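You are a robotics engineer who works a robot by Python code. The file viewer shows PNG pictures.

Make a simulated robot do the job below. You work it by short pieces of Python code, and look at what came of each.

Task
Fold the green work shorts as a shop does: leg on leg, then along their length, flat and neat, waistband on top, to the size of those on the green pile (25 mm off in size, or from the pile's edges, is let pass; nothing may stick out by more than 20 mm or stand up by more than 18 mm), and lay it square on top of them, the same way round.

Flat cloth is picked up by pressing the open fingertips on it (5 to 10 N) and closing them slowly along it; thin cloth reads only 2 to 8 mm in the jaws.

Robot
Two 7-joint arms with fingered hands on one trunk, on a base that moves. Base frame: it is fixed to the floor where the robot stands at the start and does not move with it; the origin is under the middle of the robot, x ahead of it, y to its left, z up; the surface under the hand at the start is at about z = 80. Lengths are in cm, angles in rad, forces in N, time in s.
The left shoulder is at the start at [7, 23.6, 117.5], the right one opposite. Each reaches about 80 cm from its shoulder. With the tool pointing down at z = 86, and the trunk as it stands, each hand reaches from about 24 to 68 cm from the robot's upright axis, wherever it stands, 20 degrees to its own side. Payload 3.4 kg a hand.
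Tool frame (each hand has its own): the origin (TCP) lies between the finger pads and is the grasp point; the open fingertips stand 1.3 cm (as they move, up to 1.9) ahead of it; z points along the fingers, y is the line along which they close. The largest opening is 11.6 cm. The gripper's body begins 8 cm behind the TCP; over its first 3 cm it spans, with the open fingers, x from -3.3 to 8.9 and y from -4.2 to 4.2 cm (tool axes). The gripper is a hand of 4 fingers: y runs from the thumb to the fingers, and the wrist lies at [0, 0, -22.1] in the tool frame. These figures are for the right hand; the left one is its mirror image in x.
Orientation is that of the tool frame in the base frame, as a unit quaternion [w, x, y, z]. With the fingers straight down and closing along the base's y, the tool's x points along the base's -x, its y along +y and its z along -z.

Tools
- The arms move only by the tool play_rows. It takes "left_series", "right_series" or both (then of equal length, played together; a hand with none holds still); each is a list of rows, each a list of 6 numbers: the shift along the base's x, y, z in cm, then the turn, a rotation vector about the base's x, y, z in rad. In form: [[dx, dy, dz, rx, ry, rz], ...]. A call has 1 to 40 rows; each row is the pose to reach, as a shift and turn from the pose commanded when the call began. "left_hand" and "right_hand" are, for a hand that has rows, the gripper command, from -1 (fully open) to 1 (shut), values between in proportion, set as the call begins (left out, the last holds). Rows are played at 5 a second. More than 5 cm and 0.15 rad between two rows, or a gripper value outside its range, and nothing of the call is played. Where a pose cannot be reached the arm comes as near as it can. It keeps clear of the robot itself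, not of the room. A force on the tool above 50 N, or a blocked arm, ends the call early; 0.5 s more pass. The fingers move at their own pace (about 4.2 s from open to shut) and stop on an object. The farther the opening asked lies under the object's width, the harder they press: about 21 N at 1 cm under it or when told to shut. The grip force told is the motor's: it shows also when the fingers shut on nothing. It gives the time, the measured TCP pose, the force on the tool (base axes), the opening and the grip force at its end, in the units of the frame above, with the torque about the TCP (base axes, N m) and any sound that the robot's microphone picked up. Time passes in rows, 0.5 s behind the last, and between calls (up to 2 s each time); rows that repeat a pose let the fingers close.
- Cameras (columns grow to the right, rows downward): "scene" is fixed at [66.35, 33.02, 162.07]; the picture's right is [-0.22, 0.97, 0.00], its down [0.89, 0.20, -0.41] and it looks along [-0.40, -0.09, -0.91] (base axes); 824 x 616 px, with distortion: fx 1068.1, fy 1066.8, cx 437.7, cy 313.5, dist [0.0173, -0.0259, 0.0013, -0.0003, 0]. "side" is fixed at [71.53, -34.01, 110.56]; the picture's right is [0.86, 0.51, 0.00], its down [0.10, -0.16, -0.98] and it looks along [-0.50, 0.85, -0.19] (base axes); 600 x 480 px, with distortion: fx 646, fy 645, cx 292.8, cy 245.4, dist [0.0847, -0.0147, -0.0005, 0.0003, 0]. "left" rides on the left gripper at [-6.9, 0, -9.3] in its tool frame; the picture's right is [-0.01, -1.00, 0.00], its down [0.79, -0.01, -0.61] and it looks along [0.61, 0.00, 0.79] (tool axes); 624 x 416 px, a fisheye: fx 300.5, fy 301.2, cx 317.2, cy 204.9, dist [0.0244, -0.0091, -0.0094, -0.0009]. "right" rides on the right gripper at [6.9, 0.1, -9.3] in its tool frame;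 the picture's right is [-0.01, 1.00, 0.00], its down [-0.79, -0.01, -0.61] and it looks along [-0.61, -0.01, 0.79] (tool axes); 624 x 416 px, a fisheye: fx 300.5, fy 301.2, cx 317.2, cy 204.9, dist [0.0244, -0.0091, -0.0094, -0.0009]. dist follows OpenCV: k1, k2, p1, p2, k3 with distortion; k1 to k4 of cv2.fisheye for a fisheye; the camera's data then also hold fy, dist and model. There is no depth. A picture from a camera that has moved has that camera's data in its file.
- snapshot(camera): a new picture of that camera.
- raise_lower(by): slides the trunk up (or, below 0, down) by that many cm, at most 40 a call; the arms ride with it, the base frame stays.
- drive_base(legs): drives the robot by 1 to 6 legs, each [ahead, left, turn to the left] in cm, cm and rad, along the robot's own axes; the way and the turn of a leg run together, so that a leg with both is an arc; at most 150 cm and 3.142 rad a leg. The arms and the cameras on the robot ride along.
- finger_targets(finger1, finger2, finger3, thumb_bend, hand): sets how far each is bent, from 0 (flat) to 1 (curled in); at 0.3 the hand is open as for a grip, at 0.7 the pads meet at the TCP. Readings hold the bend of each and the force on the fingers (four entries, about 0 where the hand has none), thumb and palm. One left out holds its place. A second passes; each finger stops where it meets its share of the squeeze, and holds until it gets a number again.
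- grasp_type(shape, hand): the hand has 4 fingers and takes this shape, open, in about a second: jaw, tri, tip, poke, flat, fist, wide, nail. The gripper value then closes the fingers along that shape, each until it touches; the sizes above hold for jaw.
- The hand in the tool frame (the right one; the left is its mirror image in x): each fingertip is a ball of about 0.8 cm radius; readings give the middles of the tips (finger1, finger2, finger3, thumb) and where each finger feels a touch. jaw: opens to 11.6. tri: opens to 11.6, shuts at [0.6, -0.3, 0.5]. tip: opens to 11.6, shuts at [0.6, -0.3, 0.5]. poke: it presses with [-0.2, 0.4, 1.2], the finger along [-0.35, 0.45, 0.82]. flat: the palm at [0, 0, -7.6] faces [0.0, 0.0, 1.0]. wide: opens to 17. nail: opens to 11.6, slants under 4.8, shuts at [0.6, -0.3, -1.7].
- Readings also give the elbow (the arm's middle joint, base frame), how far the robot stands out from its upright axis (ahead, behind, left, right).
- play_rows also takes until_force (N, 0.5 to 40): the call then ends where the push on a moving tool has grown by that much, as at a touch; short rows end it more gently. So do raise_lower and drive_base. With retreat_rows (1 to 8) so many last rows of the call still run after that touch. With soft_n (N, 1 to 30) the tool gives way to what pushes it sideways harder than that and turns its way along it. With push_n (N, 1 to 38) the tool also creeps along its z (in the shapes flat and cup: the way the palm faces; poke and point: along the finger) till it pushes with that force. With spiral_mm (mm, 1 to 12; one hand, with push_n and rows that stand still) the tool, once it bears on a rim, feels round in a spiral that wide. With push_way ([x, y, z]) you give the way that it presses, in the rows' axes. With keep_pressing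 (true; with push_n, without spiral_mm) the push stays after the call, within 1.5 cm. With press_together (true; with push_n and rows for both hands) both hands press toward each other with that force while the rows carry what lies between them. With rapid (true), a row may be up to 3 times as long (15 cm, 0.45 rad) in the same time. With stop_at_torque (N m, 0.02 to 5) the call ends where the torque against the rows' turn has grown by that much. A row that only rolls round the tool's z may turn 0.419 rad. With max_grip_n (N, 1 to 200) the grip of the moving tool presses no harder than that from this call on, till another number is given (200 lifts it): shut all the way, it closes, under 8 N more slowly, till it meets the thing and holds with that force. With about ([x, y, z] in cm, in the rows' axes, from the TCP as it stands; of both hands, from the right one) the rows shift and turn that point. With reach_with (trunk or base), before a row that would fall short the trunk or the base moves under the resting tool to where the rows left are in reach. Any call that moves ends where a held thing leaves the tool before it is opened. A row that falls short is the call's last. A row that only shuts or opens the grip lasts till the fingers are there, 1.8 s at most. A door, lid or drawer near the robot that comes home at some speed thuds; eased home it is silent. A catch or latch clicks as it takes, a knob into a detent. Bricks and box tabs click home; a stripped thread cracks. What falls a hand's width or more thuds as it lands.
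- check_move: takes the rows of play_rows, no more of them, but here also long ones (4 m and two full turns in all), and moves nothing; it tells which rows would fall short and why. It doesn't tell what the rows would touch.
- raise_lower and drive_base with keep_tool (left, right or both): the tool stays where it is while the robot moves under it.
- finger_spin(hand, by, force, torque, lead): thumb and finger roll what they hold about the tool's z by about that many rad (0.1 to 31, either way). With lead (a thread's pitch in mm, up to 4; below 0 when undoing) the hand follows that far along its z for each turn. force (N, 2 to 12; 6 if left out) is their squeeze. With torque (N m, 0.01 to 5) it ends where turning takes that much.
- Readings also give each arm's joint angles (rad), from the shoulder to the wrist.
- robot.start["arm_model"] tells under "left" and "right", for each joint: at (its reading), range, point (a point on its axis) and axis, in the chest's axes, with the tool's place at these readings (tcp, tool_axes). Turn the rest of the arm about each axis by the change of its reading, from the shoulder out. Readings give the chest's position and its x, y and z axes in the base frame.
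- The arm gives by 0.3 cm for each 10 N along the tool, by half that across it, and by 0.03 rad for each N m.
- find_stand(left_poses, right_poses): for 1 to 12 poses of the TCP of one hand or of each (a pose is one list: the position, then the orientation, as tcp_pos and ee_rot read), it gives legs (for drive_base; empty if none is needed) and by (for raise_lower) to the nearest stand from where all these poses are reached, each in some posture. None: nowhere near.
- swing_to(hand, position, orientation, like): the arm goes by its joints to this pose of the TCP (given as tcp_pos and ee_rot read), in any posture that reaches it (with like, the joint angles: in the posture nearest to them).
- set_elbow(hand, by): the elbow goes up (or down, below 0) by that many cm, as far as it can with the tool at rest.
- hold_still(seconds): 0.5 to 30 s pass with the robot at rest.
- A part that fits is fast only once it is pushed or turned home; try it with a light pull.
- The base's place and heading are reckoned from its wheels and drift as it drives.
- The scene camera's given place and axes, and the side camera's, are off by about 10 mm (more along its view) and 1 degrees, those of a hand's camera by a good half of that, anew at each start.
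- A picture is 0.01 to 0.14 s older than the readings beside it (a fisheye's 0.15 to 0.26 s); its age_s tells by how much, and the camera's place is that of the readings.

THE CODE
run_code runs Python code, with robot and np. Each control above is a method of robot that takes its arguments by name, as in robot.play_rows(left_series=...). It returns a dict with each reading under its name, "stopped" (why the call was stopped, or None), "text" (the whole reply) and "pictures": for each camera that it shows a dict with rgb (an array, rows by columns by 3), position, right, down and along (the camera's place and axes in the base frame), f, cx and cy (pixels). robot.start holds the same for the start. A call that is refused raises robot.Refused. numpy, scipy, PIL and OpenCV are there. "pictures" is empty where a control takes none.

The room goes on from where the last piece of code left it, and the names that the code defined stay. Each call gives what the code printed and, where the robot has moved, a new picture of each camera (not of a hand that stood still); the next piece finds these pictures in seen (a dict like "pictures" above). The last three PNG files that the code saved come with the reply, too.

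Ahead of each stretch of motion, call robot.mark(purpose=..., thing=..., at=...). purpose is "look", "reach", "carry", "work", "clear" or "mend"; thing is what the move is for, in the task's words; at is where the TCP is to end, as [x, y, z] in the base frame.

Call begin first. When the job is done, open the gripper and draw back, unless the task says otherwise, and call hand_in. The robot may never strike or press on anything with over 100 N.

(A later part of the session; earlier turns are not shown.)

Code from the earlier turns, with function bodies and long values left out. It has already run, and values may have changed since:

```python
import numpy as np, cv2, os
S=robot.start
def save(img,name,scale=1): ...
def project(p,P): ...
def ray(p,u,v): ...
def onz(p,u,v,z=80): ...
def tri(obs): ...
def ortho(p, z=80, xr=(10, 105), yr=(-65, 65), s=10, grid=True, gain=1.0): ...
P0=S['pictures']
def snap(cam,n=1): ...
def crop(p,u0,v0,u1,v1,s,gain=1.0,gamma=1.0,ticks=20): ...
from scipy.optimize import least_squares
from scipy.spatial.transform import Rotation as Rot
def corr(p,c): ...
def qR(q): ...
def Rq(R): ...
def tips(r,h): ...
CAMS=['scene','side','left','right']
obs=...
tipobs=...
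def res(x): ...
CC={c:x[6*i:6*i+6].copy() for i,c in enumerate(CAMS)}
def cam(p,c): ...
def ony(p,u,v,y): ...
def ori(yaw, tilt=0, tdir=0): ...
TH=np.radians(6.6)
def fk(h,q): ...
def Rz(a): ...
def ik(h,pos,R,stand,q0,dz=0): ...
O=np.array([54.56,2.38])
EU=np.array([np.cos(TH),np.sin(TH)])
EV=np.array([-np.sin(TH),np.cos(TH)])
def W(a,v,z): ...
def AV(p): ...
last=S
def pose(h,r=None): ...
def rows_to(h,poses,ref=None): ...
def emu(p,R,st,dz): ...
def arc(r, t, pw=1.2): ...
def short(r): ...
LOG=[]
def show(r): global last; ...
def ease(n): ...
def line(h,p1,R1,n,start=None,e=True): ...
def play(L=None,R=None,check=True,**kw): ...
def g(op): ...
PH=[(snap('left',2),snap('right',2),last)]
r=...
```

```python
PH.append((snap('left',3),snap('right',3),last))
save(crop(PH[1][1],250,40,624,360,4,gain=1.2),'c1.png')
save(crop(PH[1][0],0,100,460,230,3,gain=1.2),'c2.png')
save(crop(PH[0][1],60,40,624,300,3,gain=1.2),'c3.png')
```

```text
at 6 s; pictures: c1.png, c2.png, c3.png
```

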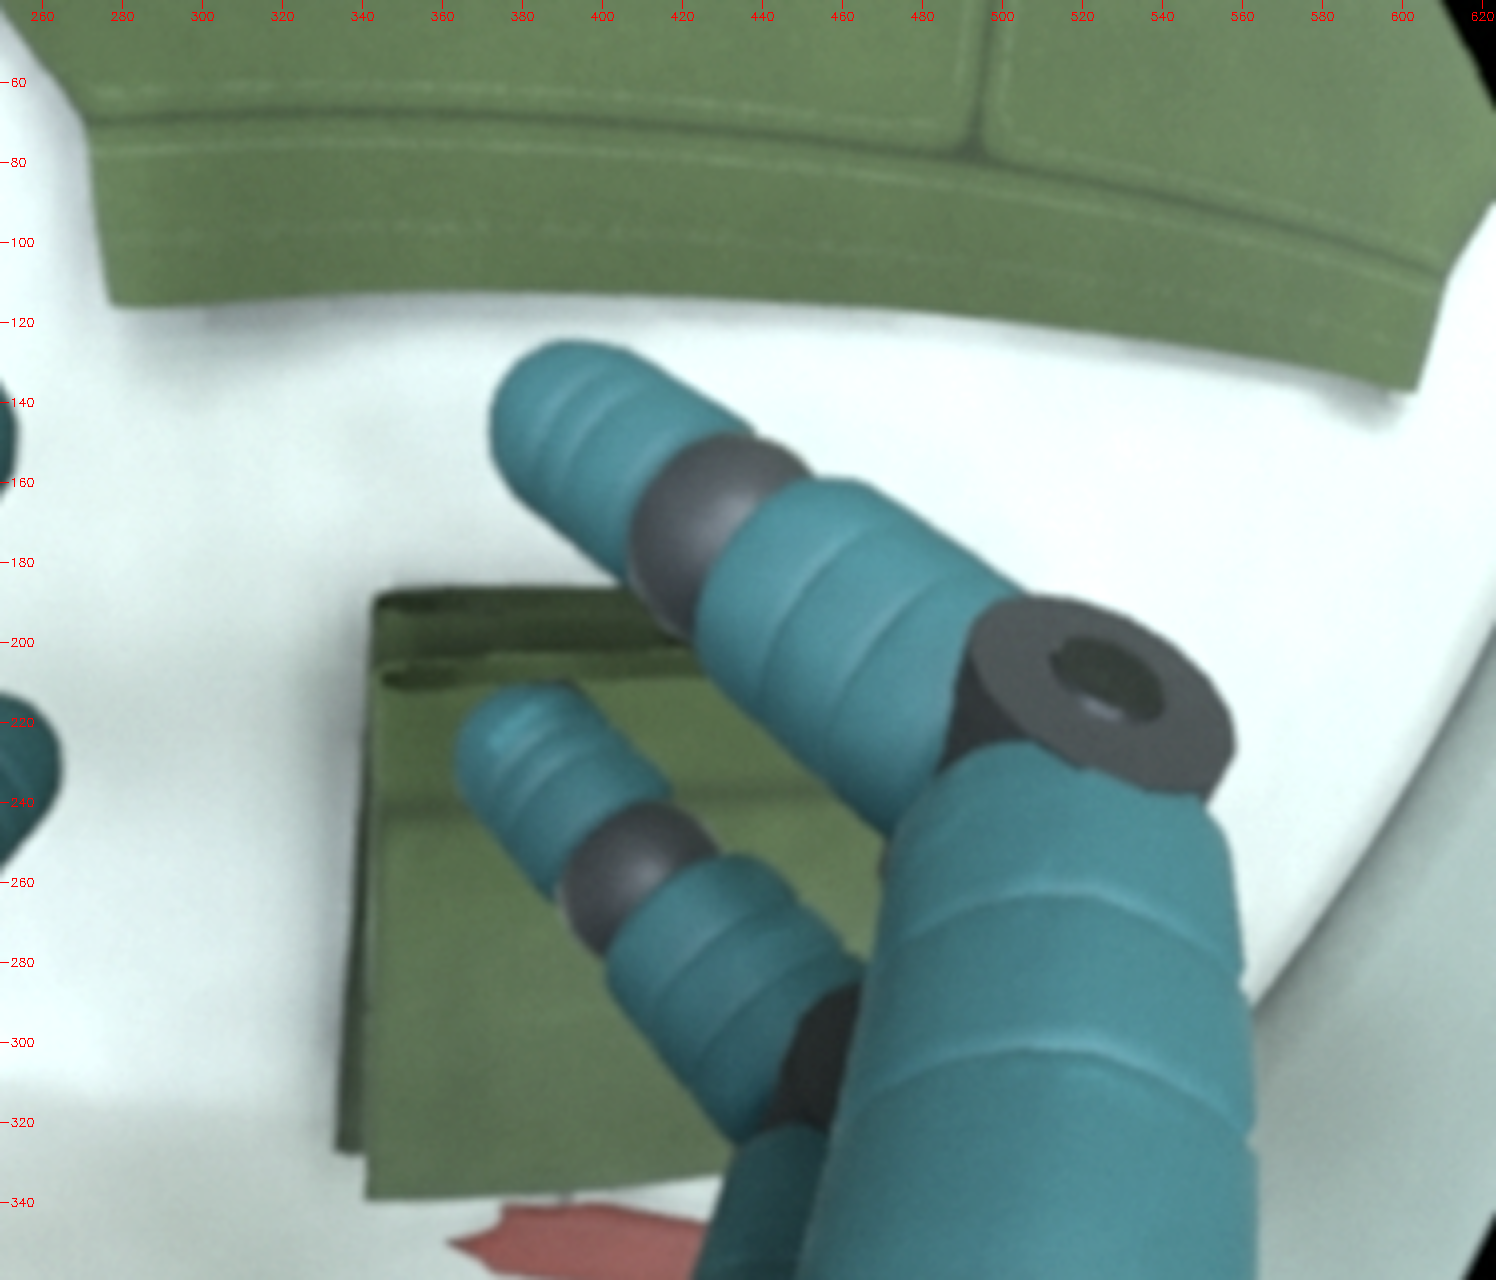

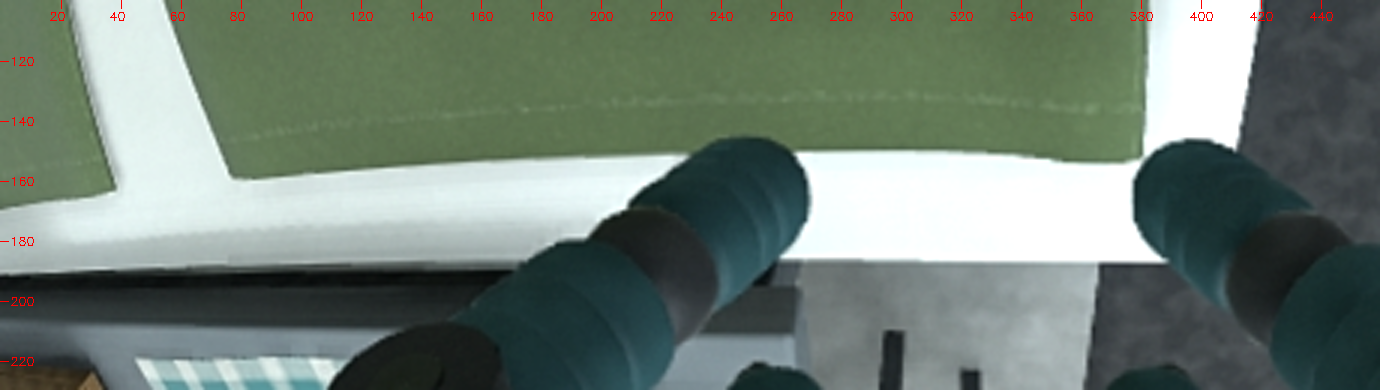

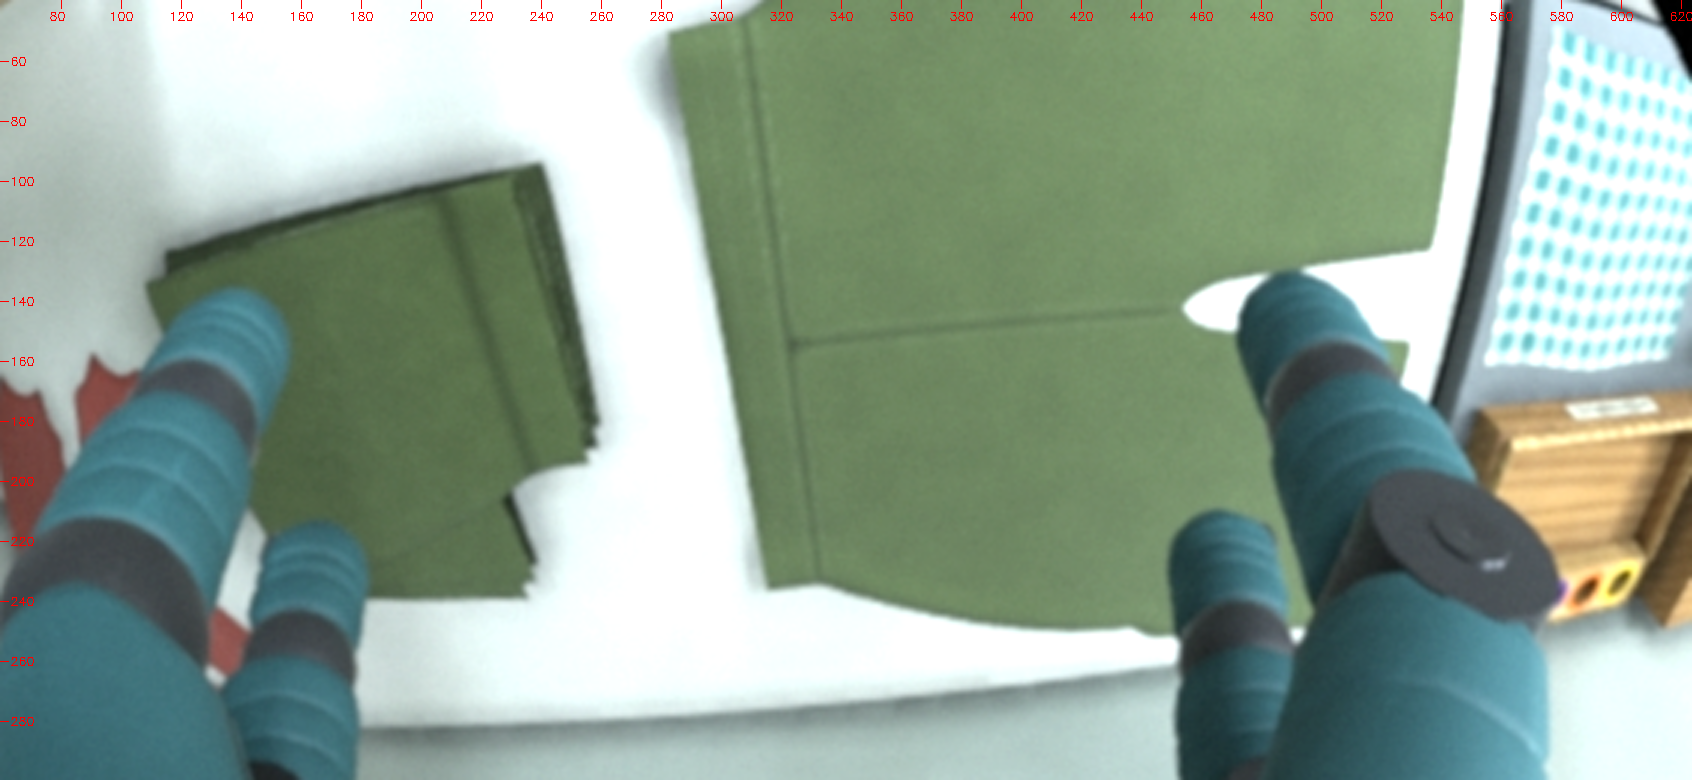

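```python
V={c:(c,P0[c]) for c in CAMS}
V['r0']=('right',PH[0][1]); V['r1']=('right',PH[1][1]); V['l1']=('left',PH[1][0])
OBS=list(obs)+[('wn','r1',277,116.3),('wj','r1',271,70),('J','r1',493,77.5),('wf','r1',603.7,137.7),
('hon','l1',380.5,153),('hin','l1',77,159.3),('hif','l1',38.7,163.5),
('wn','r0',282.3,49.7),('J','r0',323.5,155),('cr','r0',454,142.3),('hin','r0',537,122.3),('hif','r0',529.5,153),('wf','r0',315,236.5),
('pwn','right',214,116.5),('pwn','r0',230,98.5),('pwn','r1',345,211),
('pfn','right',81.5,157),('pfn','r0',108,134.3),('pfn','r1',340.5,339.7),
('pwf','right',246.5,224.3),('pwf','r0',256.5,194),('phf','right',226,269),('phf','r0',236.3,239.3),
('bwn','right',225.5,112),('bwn','r0',240.5,93.5),('bwn','r1',343,187),
('bfn','right',88,144.5),('bfn','r0',115,123.5),('bfn','r1',333,327.5)]
TIP=[(S,)+t for t in tipobs]
def ba(OBS,TIP):
    names=sorted({o[0] for o in OBS})
    x0=list(np.concatenate([CC[c] for c in CAMS]))+[80.4,0,0]
    for n in names:
        o=[o for o in OBS if o[0]==n][0]; c,p=V[o[1]]; x0+=list(onz(cam(p,c),o[2],o[3],82 if n[0]=='p' else 80.4))
    def res(x):
        cc={c:x[6*i:6*i+6] for i,c in enumerate(CAMS)}
        C={k:corr(p,cc[c]) for k,(c,p) in V.items()}
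        r=[]
        for i,c in enumerate(CAMS):
            s=1.0 if i<2 else 0.55
            r+=list(x[6*i:6*i+3]/(s*np.array([0.7,0.7,1.2])))+list(x[6*i+3:6*i+6]/(s*0.015))
        z=x[24]; r.append((z-80.3)/1.0)
        for k,n in enumerate(names):
            zz=x[29+3*k]
            r.append((zz-82.5)/2 if n[0]=='p' else (zz-z+(0.4 if n[0] in 'tb' else 0))/0.2)
        for n,c,u,v in OBS:
            k=names.index(n); r+=list((project(C[c],x[27+3*k:30+3*k])-[u,v])/(1.0 if n not in('nt','nb','cr') else 2))
        for rd,h,i,c,u,v in TIP:
            t=np.array(rd[h+'_fingertips'][i]); t=t+[0,np.sign(t[1])*x[25],x[26]]
            r+=list((project(C[c],np.array(rd[h+'_tcp_pos'])+qR(rd[h+'_ee_rot'])@t)-[u,v])/2.5)
        return np.array(r)
    sol=least_squares(res,np.array(x0,float),loss='soft_l1'); x=sol.x
    for i,c in enumerate(CAMS): CC[c]=x[6*i:6*i+6].copy(); print(c,CC[c][:3],np.degrees(CC[c][3:]))
    sd=np.sqrt(np.diag(np.linalg.inv(sol.jac.T@sol.jac)))
    print('z,d',x[24:27],sd[24:27],'rms',np.sqrt(np.mean(sol.fun**2)),'max',np.abs(sol.fun).max())
    out={n:x[27+3*k:30+3*k] for k,n in enumerate(names)}
    for k,n in enumerate(names): print(n,out[n],AV(out[n]),sd[27+3*k:30+3*k])
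    return out
F3=ba(OBS,TIP)
```

```text
scene [0.55 0.38 0.16] [-0.4   0.92  0.42]
side [ 0.37 -0.76  0.31] [ 0.08 -0.06  0.24]
left [-0.03 -0.42 -0.15] [-0.08 -0.42  0.38]
right [0.24 0.18 0.73] [-0.2  -0.37  0.23]
z,d [80.69  0.07 -0.29] [0.4  0.06 0.38] rms 0.6091732302705338 max 2.4077652625826573
J [53.86  6.52 80.72] [-0.22  4.19] [0.11 0.11 0.41]
bfn [ 44.58 -35.02  80.46] [-14.22 -36.01] [0.23 0.45 0.49]
bwn [41.81 -7.48 80.31] [-13.8   -8.33] [0.12 0.16 0.44]
cr [51.04 31.25 80.55] [-0.18 29.09] [0.17 0.17 0.43]
hif [52.29 50.5  80.5 ] [ 3.28 48.06] [0.18 0.2  0.41]
hin [45.46 49.76 80.5 ] [-3.6  48.11] [0.15 0.15 0.41]
hon [17.37 46.84 80.84] [-31.84  48.44] [0.12 0.12 0.44]
nb [22.51 27.84 80.63] [-28.91  28.97] [0.25 0.22 0.45]
nt [20.77 29.94 80.66] [-30.4   31.26] [0.25 0.2  0.45]
pfn [ 45.6  -34.94  83.24] [-13.19 -36.04] [0.25 0.57 0.56]
phf [ 73.61 -13.36  82.02] [ 17.12 -17.83] [1.63 0.73 1.49]
pwf [61.06 -6.72 82.52] [ 5.41 -9.78] [1.13 0.47 1.39]
pwn [41.88 -8.62 82.74] [-13.86  -9.47] [0.15 0.28 0.57]
tc [14.3  50.22 80.13] [-34.5   52.15] [0.24 0.19 0.45]
wf [74.18  4.41 80.75] [19.72 -0.24] [0.4  0.19 0.45]
wj [34.09  4.05 80.84] [-20.15   4.01] [0.08 0.1  0.44]
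wn [34.83  0.04 81.18] [-19.87  -0.06] [0.08 0.12 0.47]
at 6 s; pictures: none, as the robot has not moved
```

```python
robot.mark(purpose='reach',thing='green work shorts',at=[float(x) for x in W(-16.2,3.0,81.8)])
r=play(line('left',W(-28.0,45.35,83),ori(TH),9),line('right',W(-16.1,3.05,83),ori(TH),9))
z6=[[0.]*6]
r=robot.play_rows(left_series=z6*6,right_series=z6*6,push_n=7); show(r); print(r['text'])
```

```text
t 8.6 stopped None base [-0.16, -0.04, 0.003] chest [0.19, 0.2, 126.41]
  left [21.57 44.16 82.97] av [-27.97  45.29] yaw 6.6 z [ 0.  0. -1.] F [0.7, 0.5, 1.0] open 3.8 grip 0.2 ff [0.1, 0.1, 0.1, 0.0, 0.0, 0.1] 
     q [-0.876, 0.576, 0.552, 2.147, 0.775, -1.463, 0.045]
  right [38.18  3.53 83.02] av [-16.14   3.03] yaw 6.6 z [-0.01  0.   -1.  ] F [0.1, -0.4, -0.2] open 3.8 grip 0.1 ff [0.0, 0.0, 0.1, 0.0, 0.0, 0.1] 
     q [1.44, 0.038, -2.112, 1.492, 1.471, -1.016, 1.401]
t 10.3 stopped None base [-0.16, -0.04, 0.003] chest [0.17, 0.18, 126.42]
  left [21.52 44.2  81.93] av [-28.01  45.34] yaw 6.6 z [ 0.  0. -1.] F [0.3, 0.2, 1.1] open 3.8 grip 0.1 ff [0.0, 0.1, 0.1, 0.0, 0.0, 0.0] 
     q [-0.866, 0.574, 0.525, 2.117, 0.759, -1.436, 0.038]
  right [38.2   3.55 81.71] av [-16.12   3.04] yaw 6.6 z [-0.01  0.   -1.  ] F [-0.4, -1.2, 0.4] open 3.8 grip 0.1 ff [0.0, 0.0, 0.1, 0.0, 0.1, 0.0] 
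     q [1.408, 0.026, -2.124, 1.456, 1.456, -1.0, 1.393]
   left_mean force [0.55, 0.26, 0.64]
   right_mean force [-0.21, -0.79, -0.26]
time_s: 10.3
left_tcp_pos: [21.52, 44.2, 81.93]
left_ee_rot: [0.0, 0.665, 0.747, 0.002]
left_wrist_force: [0.3, 0.2, 1.1]
left_mean force: [0.55, 0.26, 0.64]
left_wrist_torque: [-0.04, 0.04, 0.0]
left_opening: 3.8
left_grasp_force: 0.1
left_shape: jaw
left_bend: [0.57, 0.57, 0.57, 0.57]
left_finger forces: [0.0, 0.1, 0.1, 0.0, 0.0, 0.0]
left_fingertips: [[-1.9, 2.83, 0.56], [1.9, 2.77, 0.46], [1.92, -2.74, 0.51], [-1.91, -2.78, 0.47]]
left_joint angles: [-0.866, 0.574, 0.525, 2.117, 0.759, -1.436, 0.038]
left_elbow: [-8.3, 39.69, 110.2]
right_tcp_pos: [38.2, 3.55, 81.71]
right_ee_rot: [-0.003, 0.665, 0.747, -0.001]
right_wrist_force: [-0.4, -1.2, 0.4]
right_mean force: [-0.21, -0.79, -0.26]
right_wrist_torque: [0.13, -0.1, 0.01]
right_opening: 3.8
right_grasp_force: 0.1
right_shape: jaw
right_bend: [0.56, 0.56, 0.56, 0.57]
right_finger forces: [0.0, 0.0, 0.1, 0.0, 0.1, 0.0]
right_fingertips: [[1.89, 2.82, 0.48], [-1.83, 2.79, 0.52], [-1.9, -2.74, 0.48], [1.86, -2.66, 0.45]]
right_joint angles: [1.408, 0.026, -2.124, 1.456, 1.456, -1.0, 1.393]
right_elbow: [33.8, -21.9, 120.5]
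left joints allow a turn about the tool's z of: [3.316, -3.316]
right joints allow a turn about the tool's z of: [1.571, -4.363]
trunk travel left (down, up): [-77.2, 16.8]
robot x, y, heading: [-0.16, -0.04, 0.003]
stands out: [45.0, 26.0, 49.0, 30.0]
chest position: [0.17, 0.18, 126.42]
chest axes: [[1.0, 0.0, -0.0014], [0.0, 1.0, -0.0014], [0.0014, 0.0014, 1.0]]
at 10 s; pictures: scene, right, left, side
```

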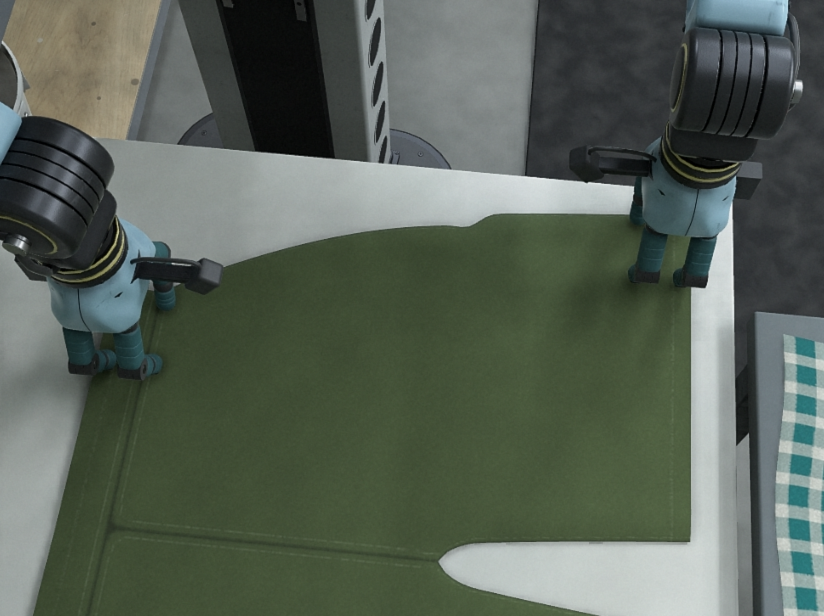

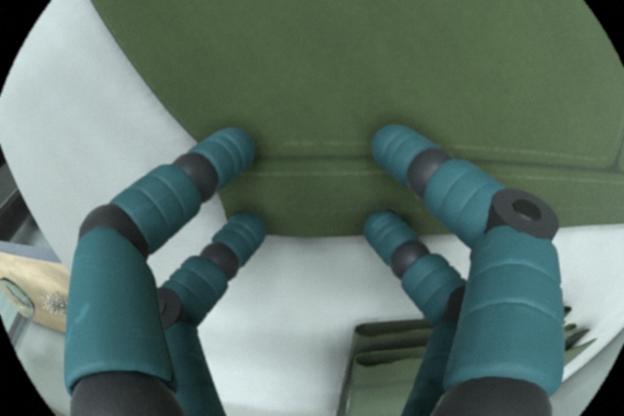

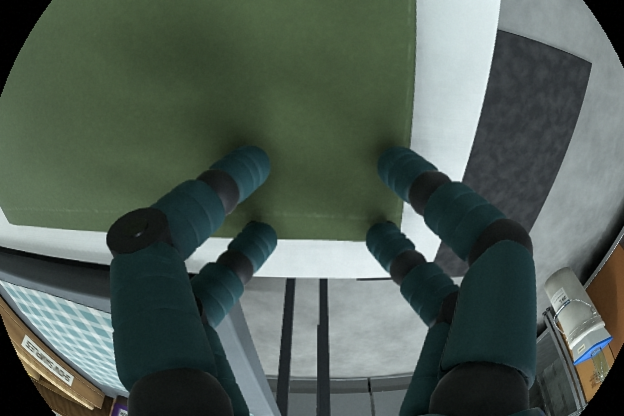

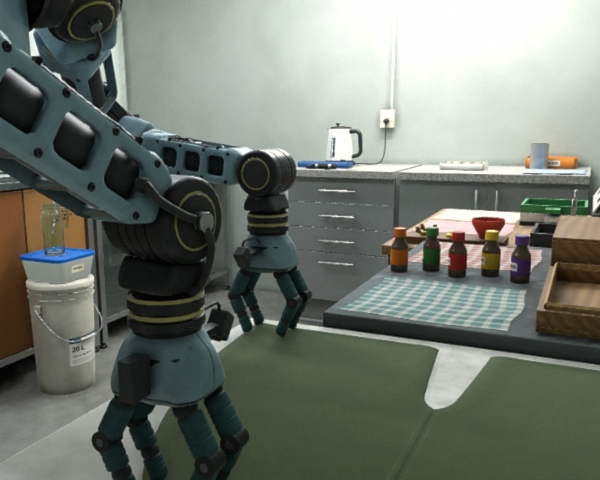

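```python
def edge_ortho(p,z,ar,vr,s=30,gain=1.2,marks=()):
    # picture in the shorts' frame: up = +a, left = +v
    A,Vv=np.meshgrid(np.arange(ar[1],ar[0],-1/s),np.arange(vr[1],vr[0],-1/s),indexing='ij')
    XY=O+A[...,None]*EU+Vv[...,None]*EV
    uv=project(p,np.concatenate([XY,np.full(A.shape+(1,),z)],-1)).astype(np.float32)
    img=np.clip(cv2.remap(p['rgb'],uv[...,0],uv[...,1],cv2.INTER_CUBIC)*float(gain),0,255).astype(np.uint8)
    ov=img.copy(); st=1 if s>=28 else 5
    for a in range(int(np.ceil(ar[0]/st)*st),int(ar[1])+1,st):
        r=int(round((ar[1]-a)*s)); cv2.line(ov,(0,r),(img.shape[1],r),(255,255,0) if a%(5 if st==1 else 10)==0 else (120,200,255),1)
    for v in range(int(np.ceil(vr[0]/st)*st),int(vr[1])+1,st):
        c=int(round((vr[1]-v)*s)); cv2.line(ov,(c,0),(c,img.shape[0]),(255,255,0) if v%(5 if st==1 else 10)==0 else (120,200,255),1)
    img=cv2.addWeighted(img,0.78,ov,0.22,0)
    for a in range(int(np.ceil(ar[0]/5)*5),int(ar[1])+1,5): cv2.putText(img,str(a),(2,int((ar[1]-a)*s)-2),0,0.5,(255,0,0),2)
    for v in range(int(np.ceil(vr[0]/5)*5),int(vr[1])+1,5): cv2.putText(img,str(v),(int((vr[1]-v)*s)+2,14),0,0.5,(255,0,0),2)
    for m in marks:
        m=np.array(m,float)
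        if m.ndim==1: cv2.circle(img,(int((vr[1]-m[1])*s),int((ar[1]-m[0])*s)),4,(255,0,255),-1)
        else: cv2.polylines(img,[np.c_[(vr[1]-m[:,1])*s,(ar[1]-m[:,0])*s].astype(np.int32)],False,(255,0,255),1)
    return img
PH.append((snap('left',2),snap('right',2),last))
a=edge_ortho(cam(PH[-1][0],'left'),80.3,(-37,-20),(37,54),40,1.3,[AV(t) for t in tips(last,'left')])
b=edge_ortho(cam(PH[-1][1],'right'),80.3,(-25,-8),(-5,12),40,1.2,[AV(t) for t in tips(last,'right')])
save(np.hstack([a,b]),'c1.png')
save(crop(PH[-1][1],320,280,624,416,4,gain=1.3),'c2.png')
```

```text
at 10 s; pictures: c1.png, c2.png
```

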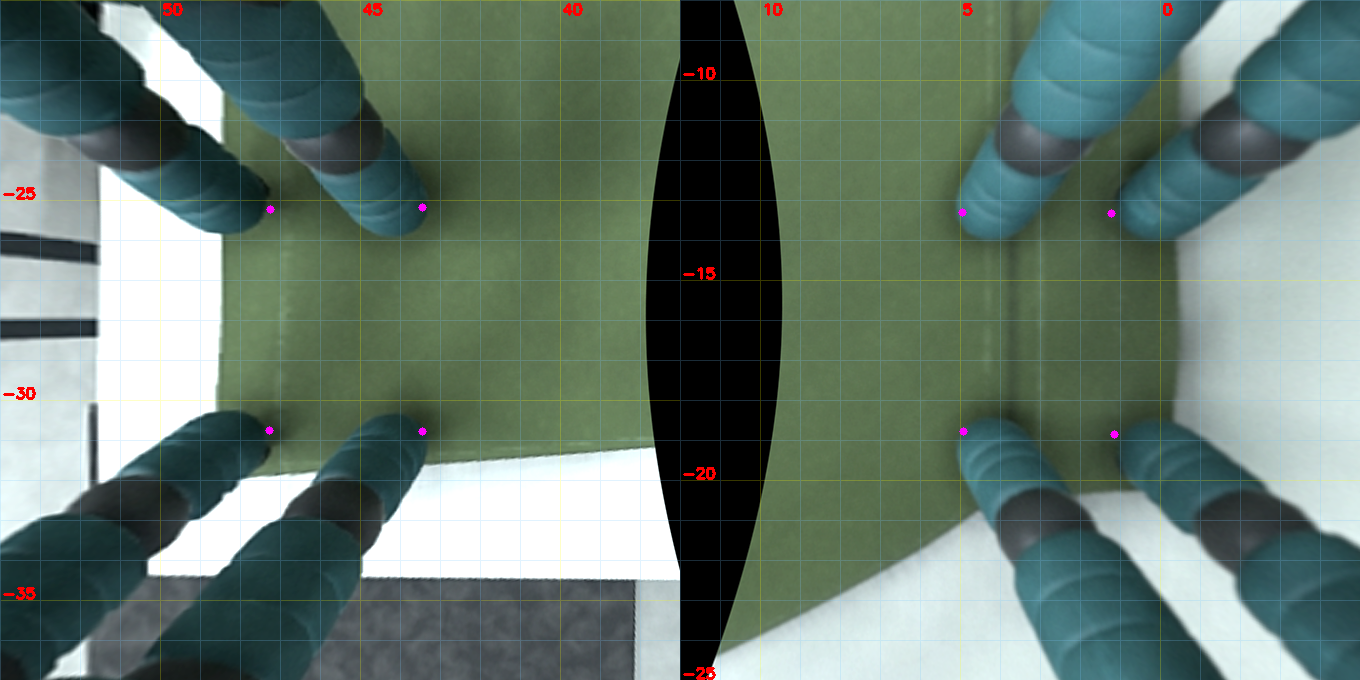

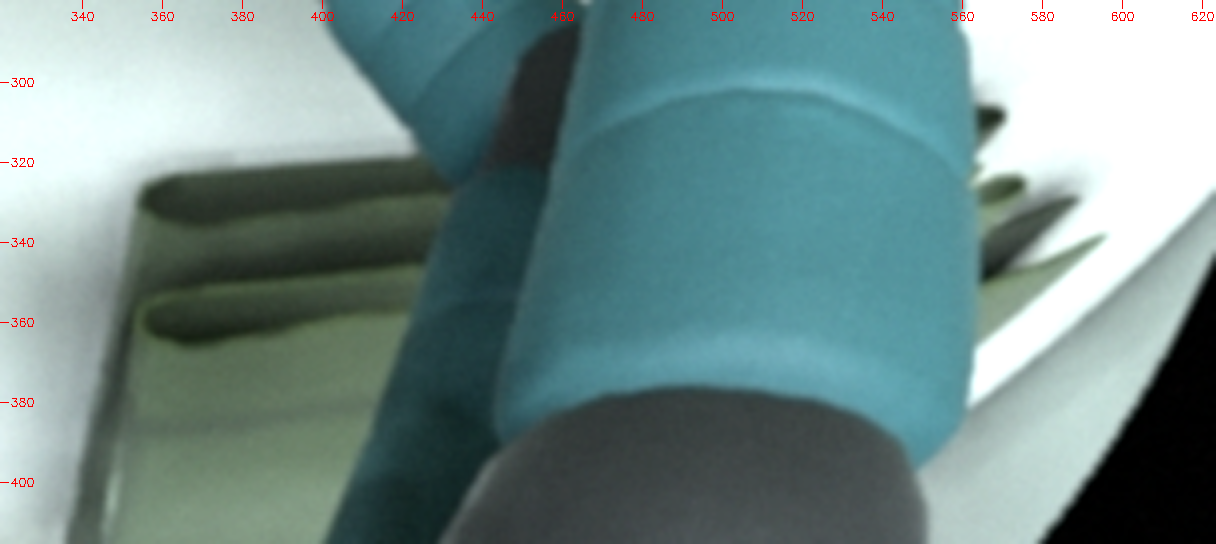

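```python
r=robot.play_rows(left_series=z6*7,right_series=z6*7,push_n=7); show(r); print(r['left_fingertips'],r['right_fingertips']); print([l for l in r['text'].split('\n') if 'touch' in l or 'push' in l])
```

```text
t 12.3 stopped None base [-0.16, -0.04, 0.003] chest [0.08, 0.11, 126.42]
  left [21.51 44.16 81.49] av [-28.03  45.3 ] yaw 6.6 z [ 0.01  0.01 -1.  ] F [1.0, 0.7, 6.5] open 4.03 grip 0.1 ff [0.0, 0.1, 0.0, 0.0, 0.0, 0.1] 
     q [-0.859, 0.574, 0.511, 2.103, 0.75, -1.424, 0.038]
  right [38.24  3.54 81.56] av [-16.08   3.03] yaw 6.6 z [-0.  0. -1.] F [0.3, -1.1, 7.1] open 3.96 grip 0.0 ff [0.0, 0.0, 0.0, 0.0, 0.0, 0.0] 
     q [1.401, 0.021, -2.124, 1.443, 1.454, -1.0, 1.389]
   left_mean force [0.55, 0.5, 3.64]
   right_mean force [0.01, -1.62, 5.91]
[[-1.88, 2.66, 0.43], [1.92, 2.73, 0.55], [1.93, -2.72, 0.44], [-1.84, -2.82, 0.44]] [[1.89, 2.88, 0.46], [-1.84, 2.71, 0.5], [-1.9, -2.74, 0.48], [1.92, -2.72, 0.49]]
[]
at 12 s; pictures: scene, left, side
```

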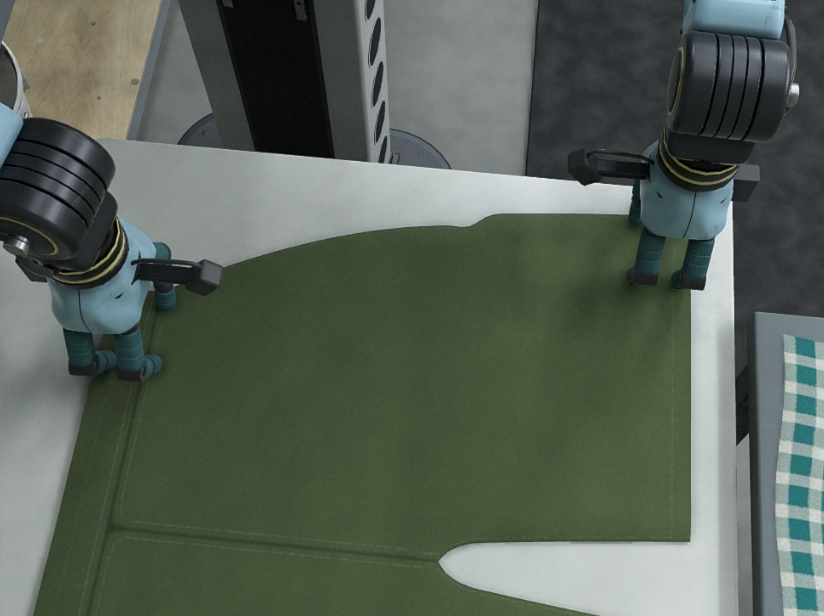

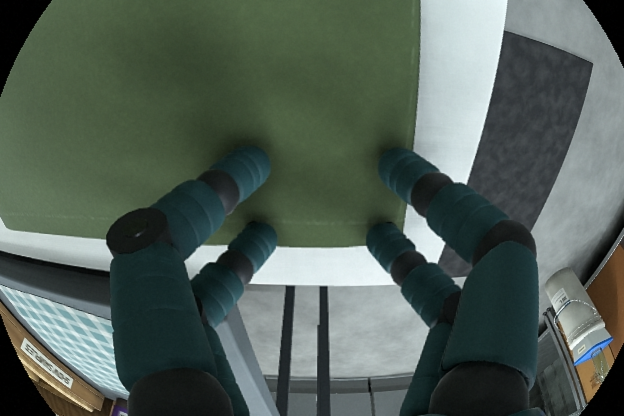

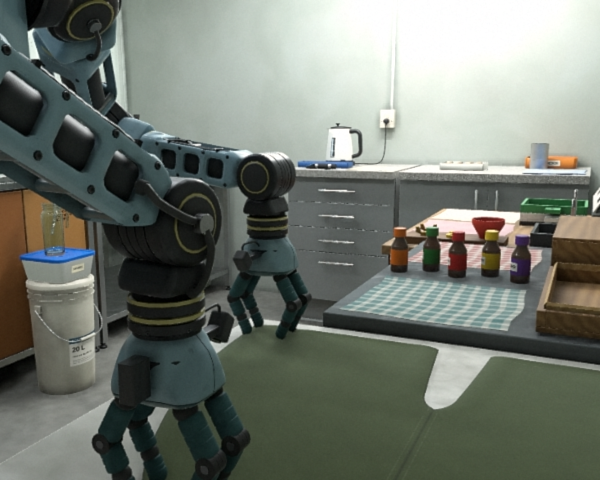

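```python
robot.mark(purpose='work',thing='green work shorts',at=[float(x) for x in W(-14.4,3.0,81.5)])
sh=[[float(EU[0]*d),float(EU[1]*d),0,0,0,0] for d in list(np.linspace(0.3,1.7,6))+[1.7]*4]
r=robot.play_rows(left_series=sh,right_series=sh,left_hand=1,right_hand=1,push_n=7); show(r); print(r['left_fingertips'],r['right_fingertips']); print([l for l in r['text'].split('\n') if 'touch' in l or 'push' in l])
```

```text
t 15.0 stopped None base [-0.16, -0.04, 0.003] chest [0.11, 0.08, 126.41]
  left [23.23 44.32 81.61] av [-26.3   45.26] yaw 6.5 z [ 0.01  0.   -1.  ] F [1.1, -1.1, 7.0] open 0.53 grip 20.8 ff [0.0, 0.0, 0.0, 0.0, 0.0, 0.0] 
     q [-0.796, 0.607, 0.483, 2.07, 0.759, -1.447, 0.052]
  right [39.88  3.82 81.62] av [-14.42   3.12] yaw 6.6 z [-0.  0. -1.] F [0.5, 0.5, 4.1] open 0.25 grip 20.9 ff [0.1, 0.0, 0.1, 0.0, 0.0, 0.1] 
     q [1.388, 0.01, -2.103, 1.374, 1.478, -1.012, 1.321]
   left_mean force [1.35, -1.18, 8.22]
   right_mean force [-0.51, -0.23, 7.35]
[[-1.9, 0.55, 0.55], [1.85, 0.17, 0.33], [1.91, -1.58, 0.34], [-1.78, -1.1, 0.47]] [[1.96, 1.05, 0.38], [-1.83, 1.0, 0.6], [-1.96, -0.8, 0.53], [1.92, -0.72, 0.29]]
[]
at 15 s; pictures: scene, right, left, side
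```

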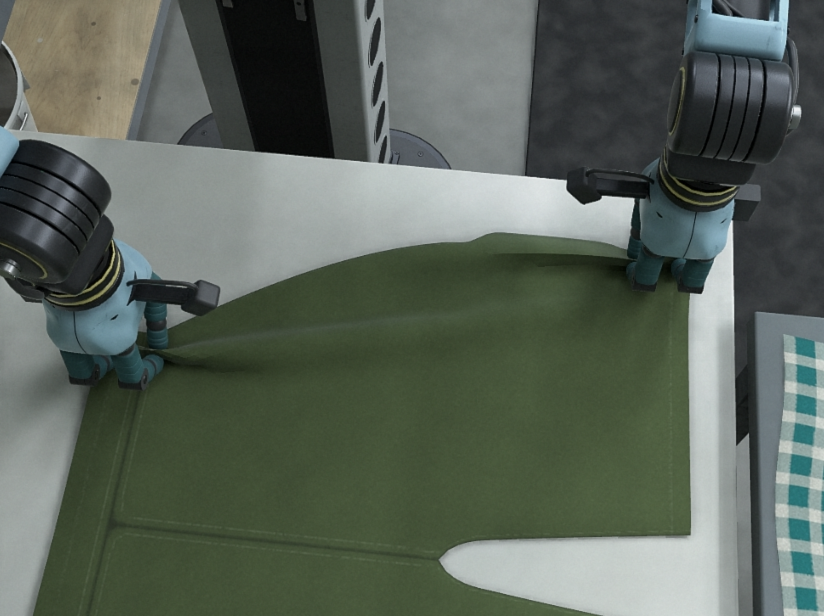

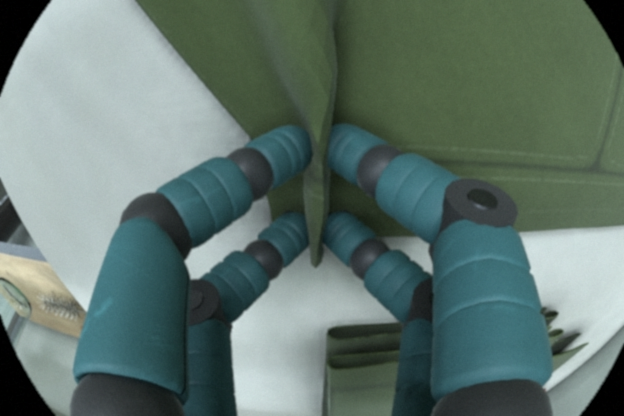

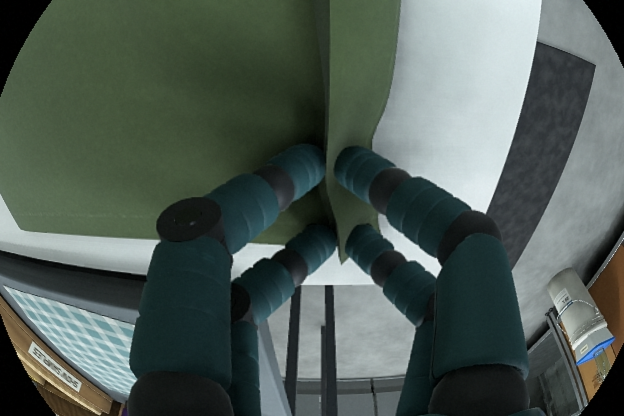

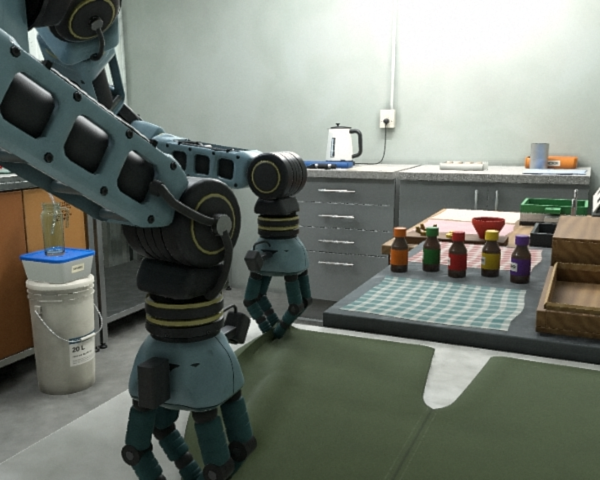

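```python
def resample(path,n,e=True,ref=None):
    # path: dense list of parameters -> n indices with eased, even speed
    d=np.r_[0,np.cumsum(np.linalg.norm(np.diff(path,axis=0),axis=1))]; s=(ease(n) if e else np.arange(1,n+1)/n)*d[-1]
    return np.interp(s,d,np.linspace(0,1,len(path)))
ts=np.linspace(0,0.5,200); tt=resample(np.array([arc(26,t,1.25) for t in ts]),16)*0.5
A0=-0.3
def fold1(h,t):
    r,v=(26.0,45.26) if h=='left' else (14.1,3.12)
    a,hh=arc(r,t,1.25); return W(A0+a,v,81.6+hh*0.98),ori(TH)
robot.mark(purpose='work',thing='green work shorts',at=[float(x) for x in fold1('right',.5)[0]])
r=play([fold1('left',t) for t in tt],[fold1('right',t) for t in tt])
```

```text
t 19.6 stopped None base [-0.16, -0.04, 0.003] chest [0.41, 0.25, 126.39]
  left [ 49.1   47.35 106.79] av [-0.26 45.3 ] yaw 6.6 z [-0. -0. -1.] F [0.2, -0.7, -0.5] open 0.53 grip 20.6 ff [0.0, 0.0, 0.0, 0.0, 0.0, 0.1] 
     q [0.927, 1.087, -0.562, 1.393, 1.196, -1.915, 0.208]
  right [53.92  5.35 95.18] av [-0.29  3.02] yaw 6.6 z [ 0. -0. -1.] F [-0.3, 0.7, -1.0] open 0.23 grip 20.8 ff [0.0, 0.0, 0.0, 0.0, 0.0, 0.0] 
     q [1.515, -0.147, -1.854, 0.796, 1.723, -1.335, 0.817]
at 20 s; pictures: scene, right, left, side
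```

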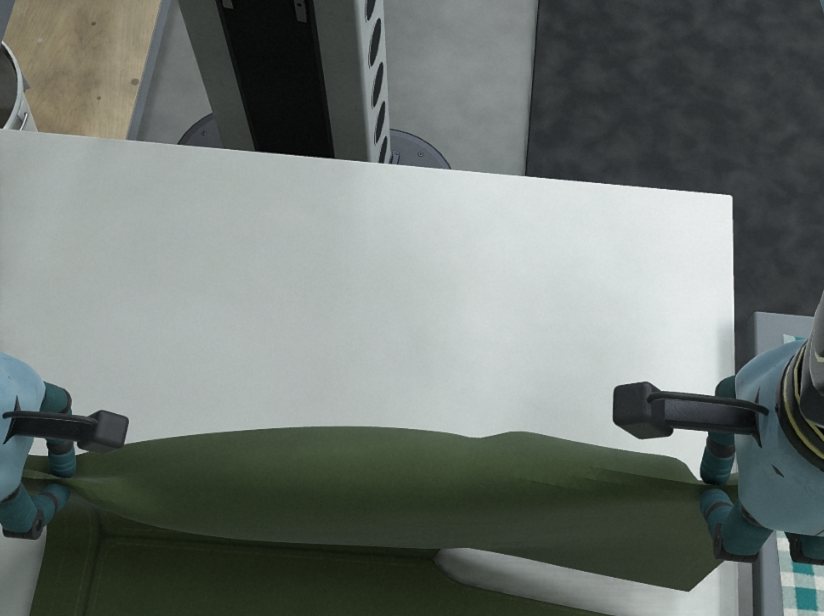

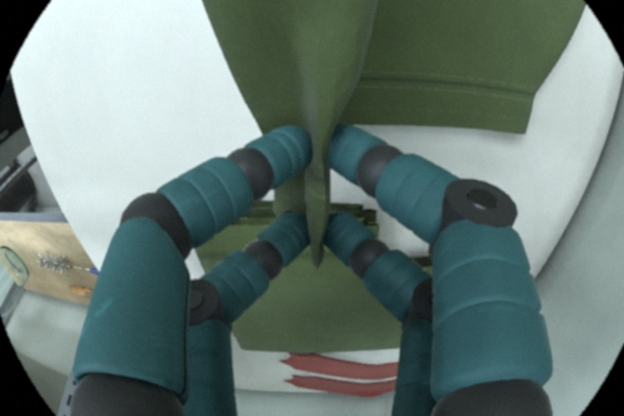

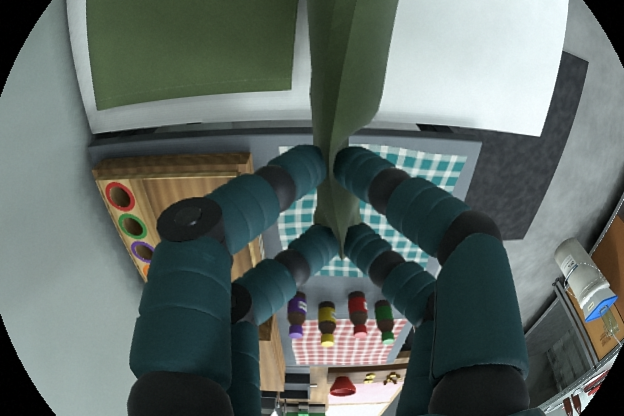

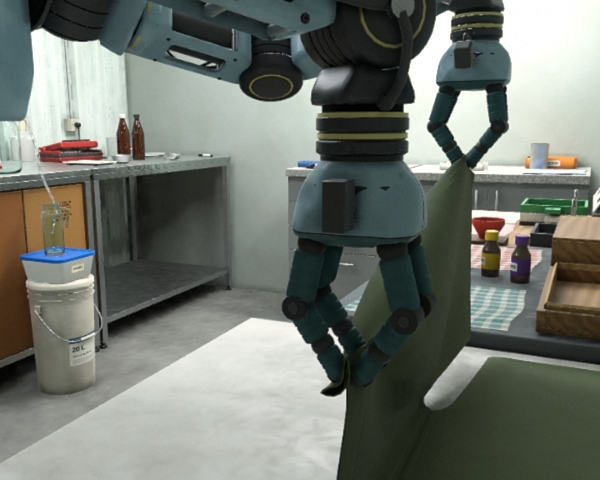

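```python
PH.append((snap('left',3),snap('right',3),last))
a=edge_ortho(cam(PH[-1][0],'left'),80.3,(-5,38),(35,56),20,1.2)
b=edge_ortho(cam(PH[-1][1],'right'),80.3,(-5,38),(-8,13),20,1.2)
save(np.hstack([a,b]),'c1.png')
for st in [(18,11,-.1),(18,10,-.1),(17,9,-.15)]:
    ser={}
    for h in ['left','right']:
        p,R=pose(h)
        ps=[emu(p,R,np.array(st)*k,0) for k in (.33,.66,1)]
        ps+=[emu(*fold1(h,t),st,0) for t in (.6,.7,.85,1)]
        p,R=fold1(h,1); ps+=[emu(p+np.r_[EU*d,1],R,st,0) for d in (2,4)]
        ser[h+'_series']=rows_to(h,ps)
    print(st,short(robot.check_move(**ser)))
```

```text
(18, 11, -0.1) {'left ': 'row 9 (row 9: the arm is stretched; short by 0.4 cm and 0.0 rad; the last pose is in reach with the trunk moved by -5.0 cm; with reach_with the robot looks for a place from which the rows are in reach)'}
(18, 10, -0.1) {'left ': 'row 9 (row 9: the arm is stretched; short by 0.7 cm and 0.0 rad; the last pose is in reach with the trunk moved by -5.0 cm; with reach_with the robot looks for a place from which the rows are in reach)'}
(17, 9, -0.15) {'left ': 'row 9 (row 9: the arm is stretched; short by 1.1 cm and 0.0 rad; the last pose is in reach with the trunk moved by -5.0 cm; with reach_with the robot looks for a place from which the rows are in reach)', 'right': 'row 8, 9 (row 8: joint 2 at its end (1 is at the shoulder); short by 0.9 cm and 0.0 rad; the last pose is in reach with the trunk moved by -10.0 cm; with reach_with the robot looks for a place from which the rows are in reach)'}
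at 20 s; pictures: scene, side, c1.png
```

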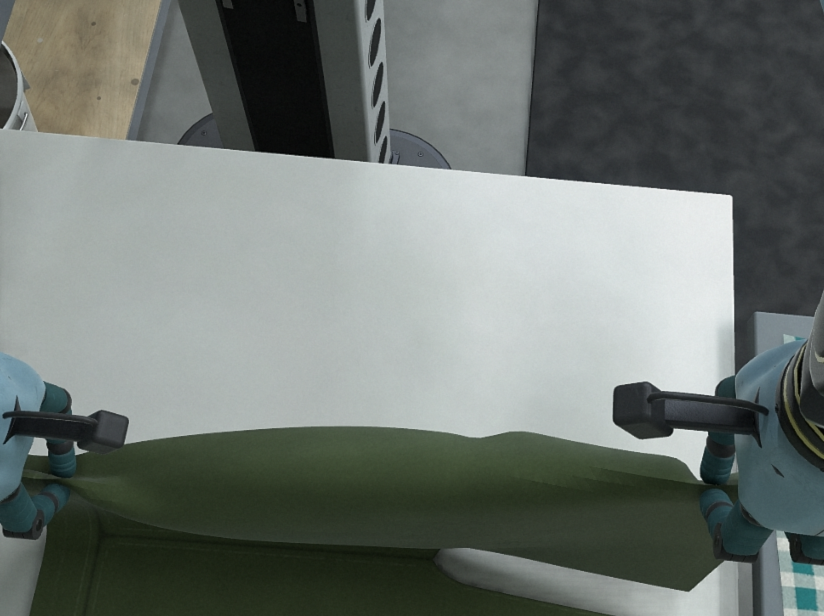

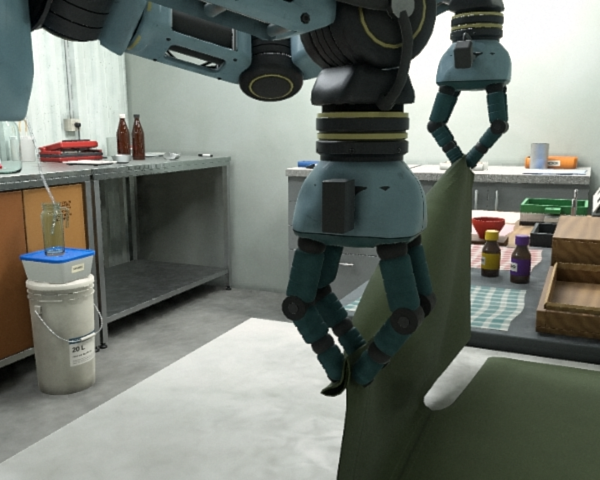

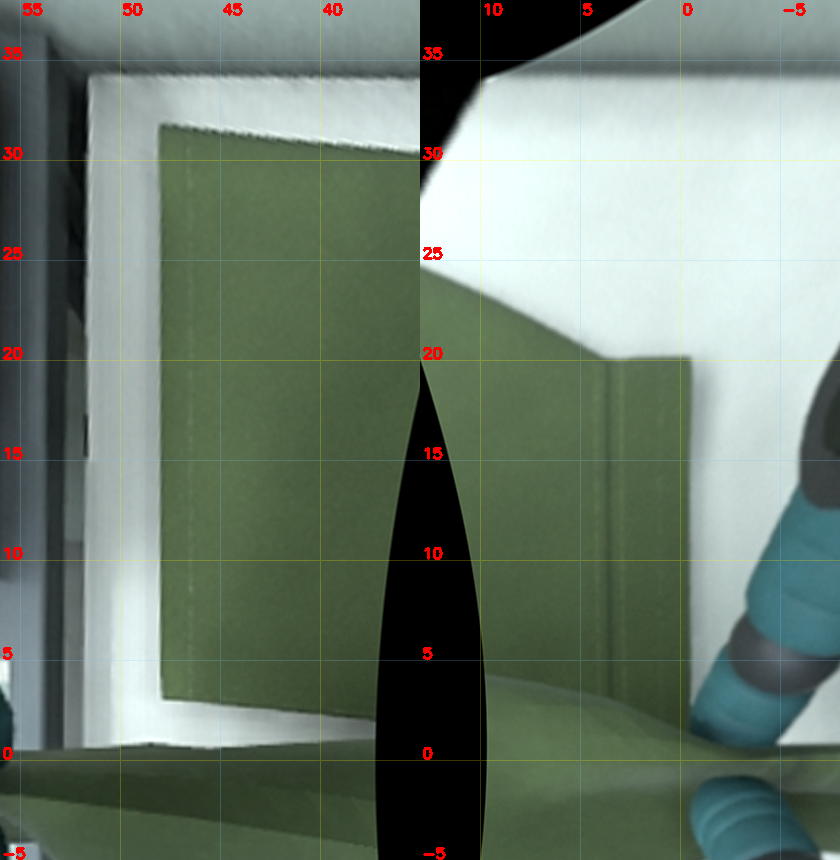

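```python
robot.mark(purpose='work',thing='green work shorts',at=[float(x) for x in fold1('right',1)[0]])
before=last
r=robot.drive_base(legs=[[17.8,11.4,-0.1]],keep_tool='both'); show(r); print(r['stands out'])
```

```text
t 24.4 stopped None base [18.32, 10.54, -0.099] chest [18.56, 10.56, 126.53]
  left [ 49.15  47.25 106.72] av [-0.22 45.19] yaw 6.3 z [-0. -0. -1.] F [0.6, -0.6, -0.4] open 0.53 grip 21.3 ff [0.0, 0.1, 0.1, 0.0, 0.1, 0.0] 
     q [0.702, 2.218, -0.831, 2.433, 1.885, -1.206, 0.555]
  right [53.86  5.2  95.2 ] av [-0.37  2.88] yaw 6.2 z [-0.01 -0.   -1.  ] F [0.0, 0.3, -0.8] open 0.23 grip 20.8 ff [0.0, 0.0, 0.1, 0.1, 0.0, 0.0] 
     q [1.695, 0.328, -1.974, 1.946, 1.552, -1.19, 1.388]
[42.0, 26.0, 54.0, 36.0]
at 25 s; pictures: scene, side
```

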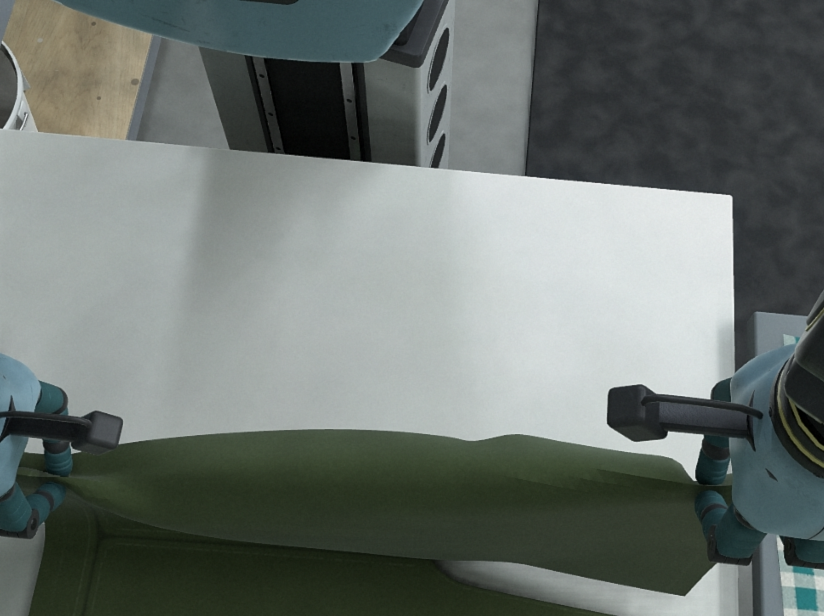

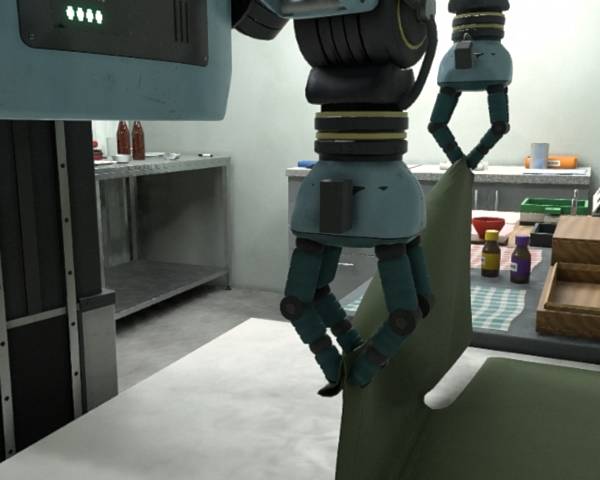

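```python
def fold1b(h,t):
    r,H,v=(25.8,25.1,45.2) if h=='left' else (13.7,13.6,2.95)
    a,hh=arc(1,t,1.3); return W(-0.25+a*r,v,82.9+hh*(H-1.3)),ori(TH)
tt=0.5+resample(np.array([arc(26,t,1.3) for t in np.linspace(.5,1,200)]),18)*0.5
r=play([fold1b('left',t) for t in tt],[fold1b('right',t) for t in tt])
```

```text
t 30.5 stopped None base [18.3, 10.53, -0.099] chest [18.59, 10.51, 126.47]
  left [74.67 50.14 82.89] av [25.47 45.13] yaw 6.6 z [-0. -0. -1.] F [-0.3, -0.7, 1.1] open 0.53 grip 21.1 ff [0.1, 0.0, 0.1, 0.1, 0.0, 0.0] 
     q [0.74, 0.784, -0.74, 0.93, 1.026, -1.377, 0.178]
  right [67.61  6.85 82.89] av [13.48  2.94] yaw 6.6 z [ 0.  0. -1.] F [-0.9, 0.6, 0.1] open 0.23 grip 20.7 ff [0.1, 0.0, 0.0, 0.1, 0.1, 0.0] 
     q [1.335, -0.007, -1.986, 1.002, 1.581, -1.093, 0.84]
at 30 s; pictures: scene, right, left, side
```

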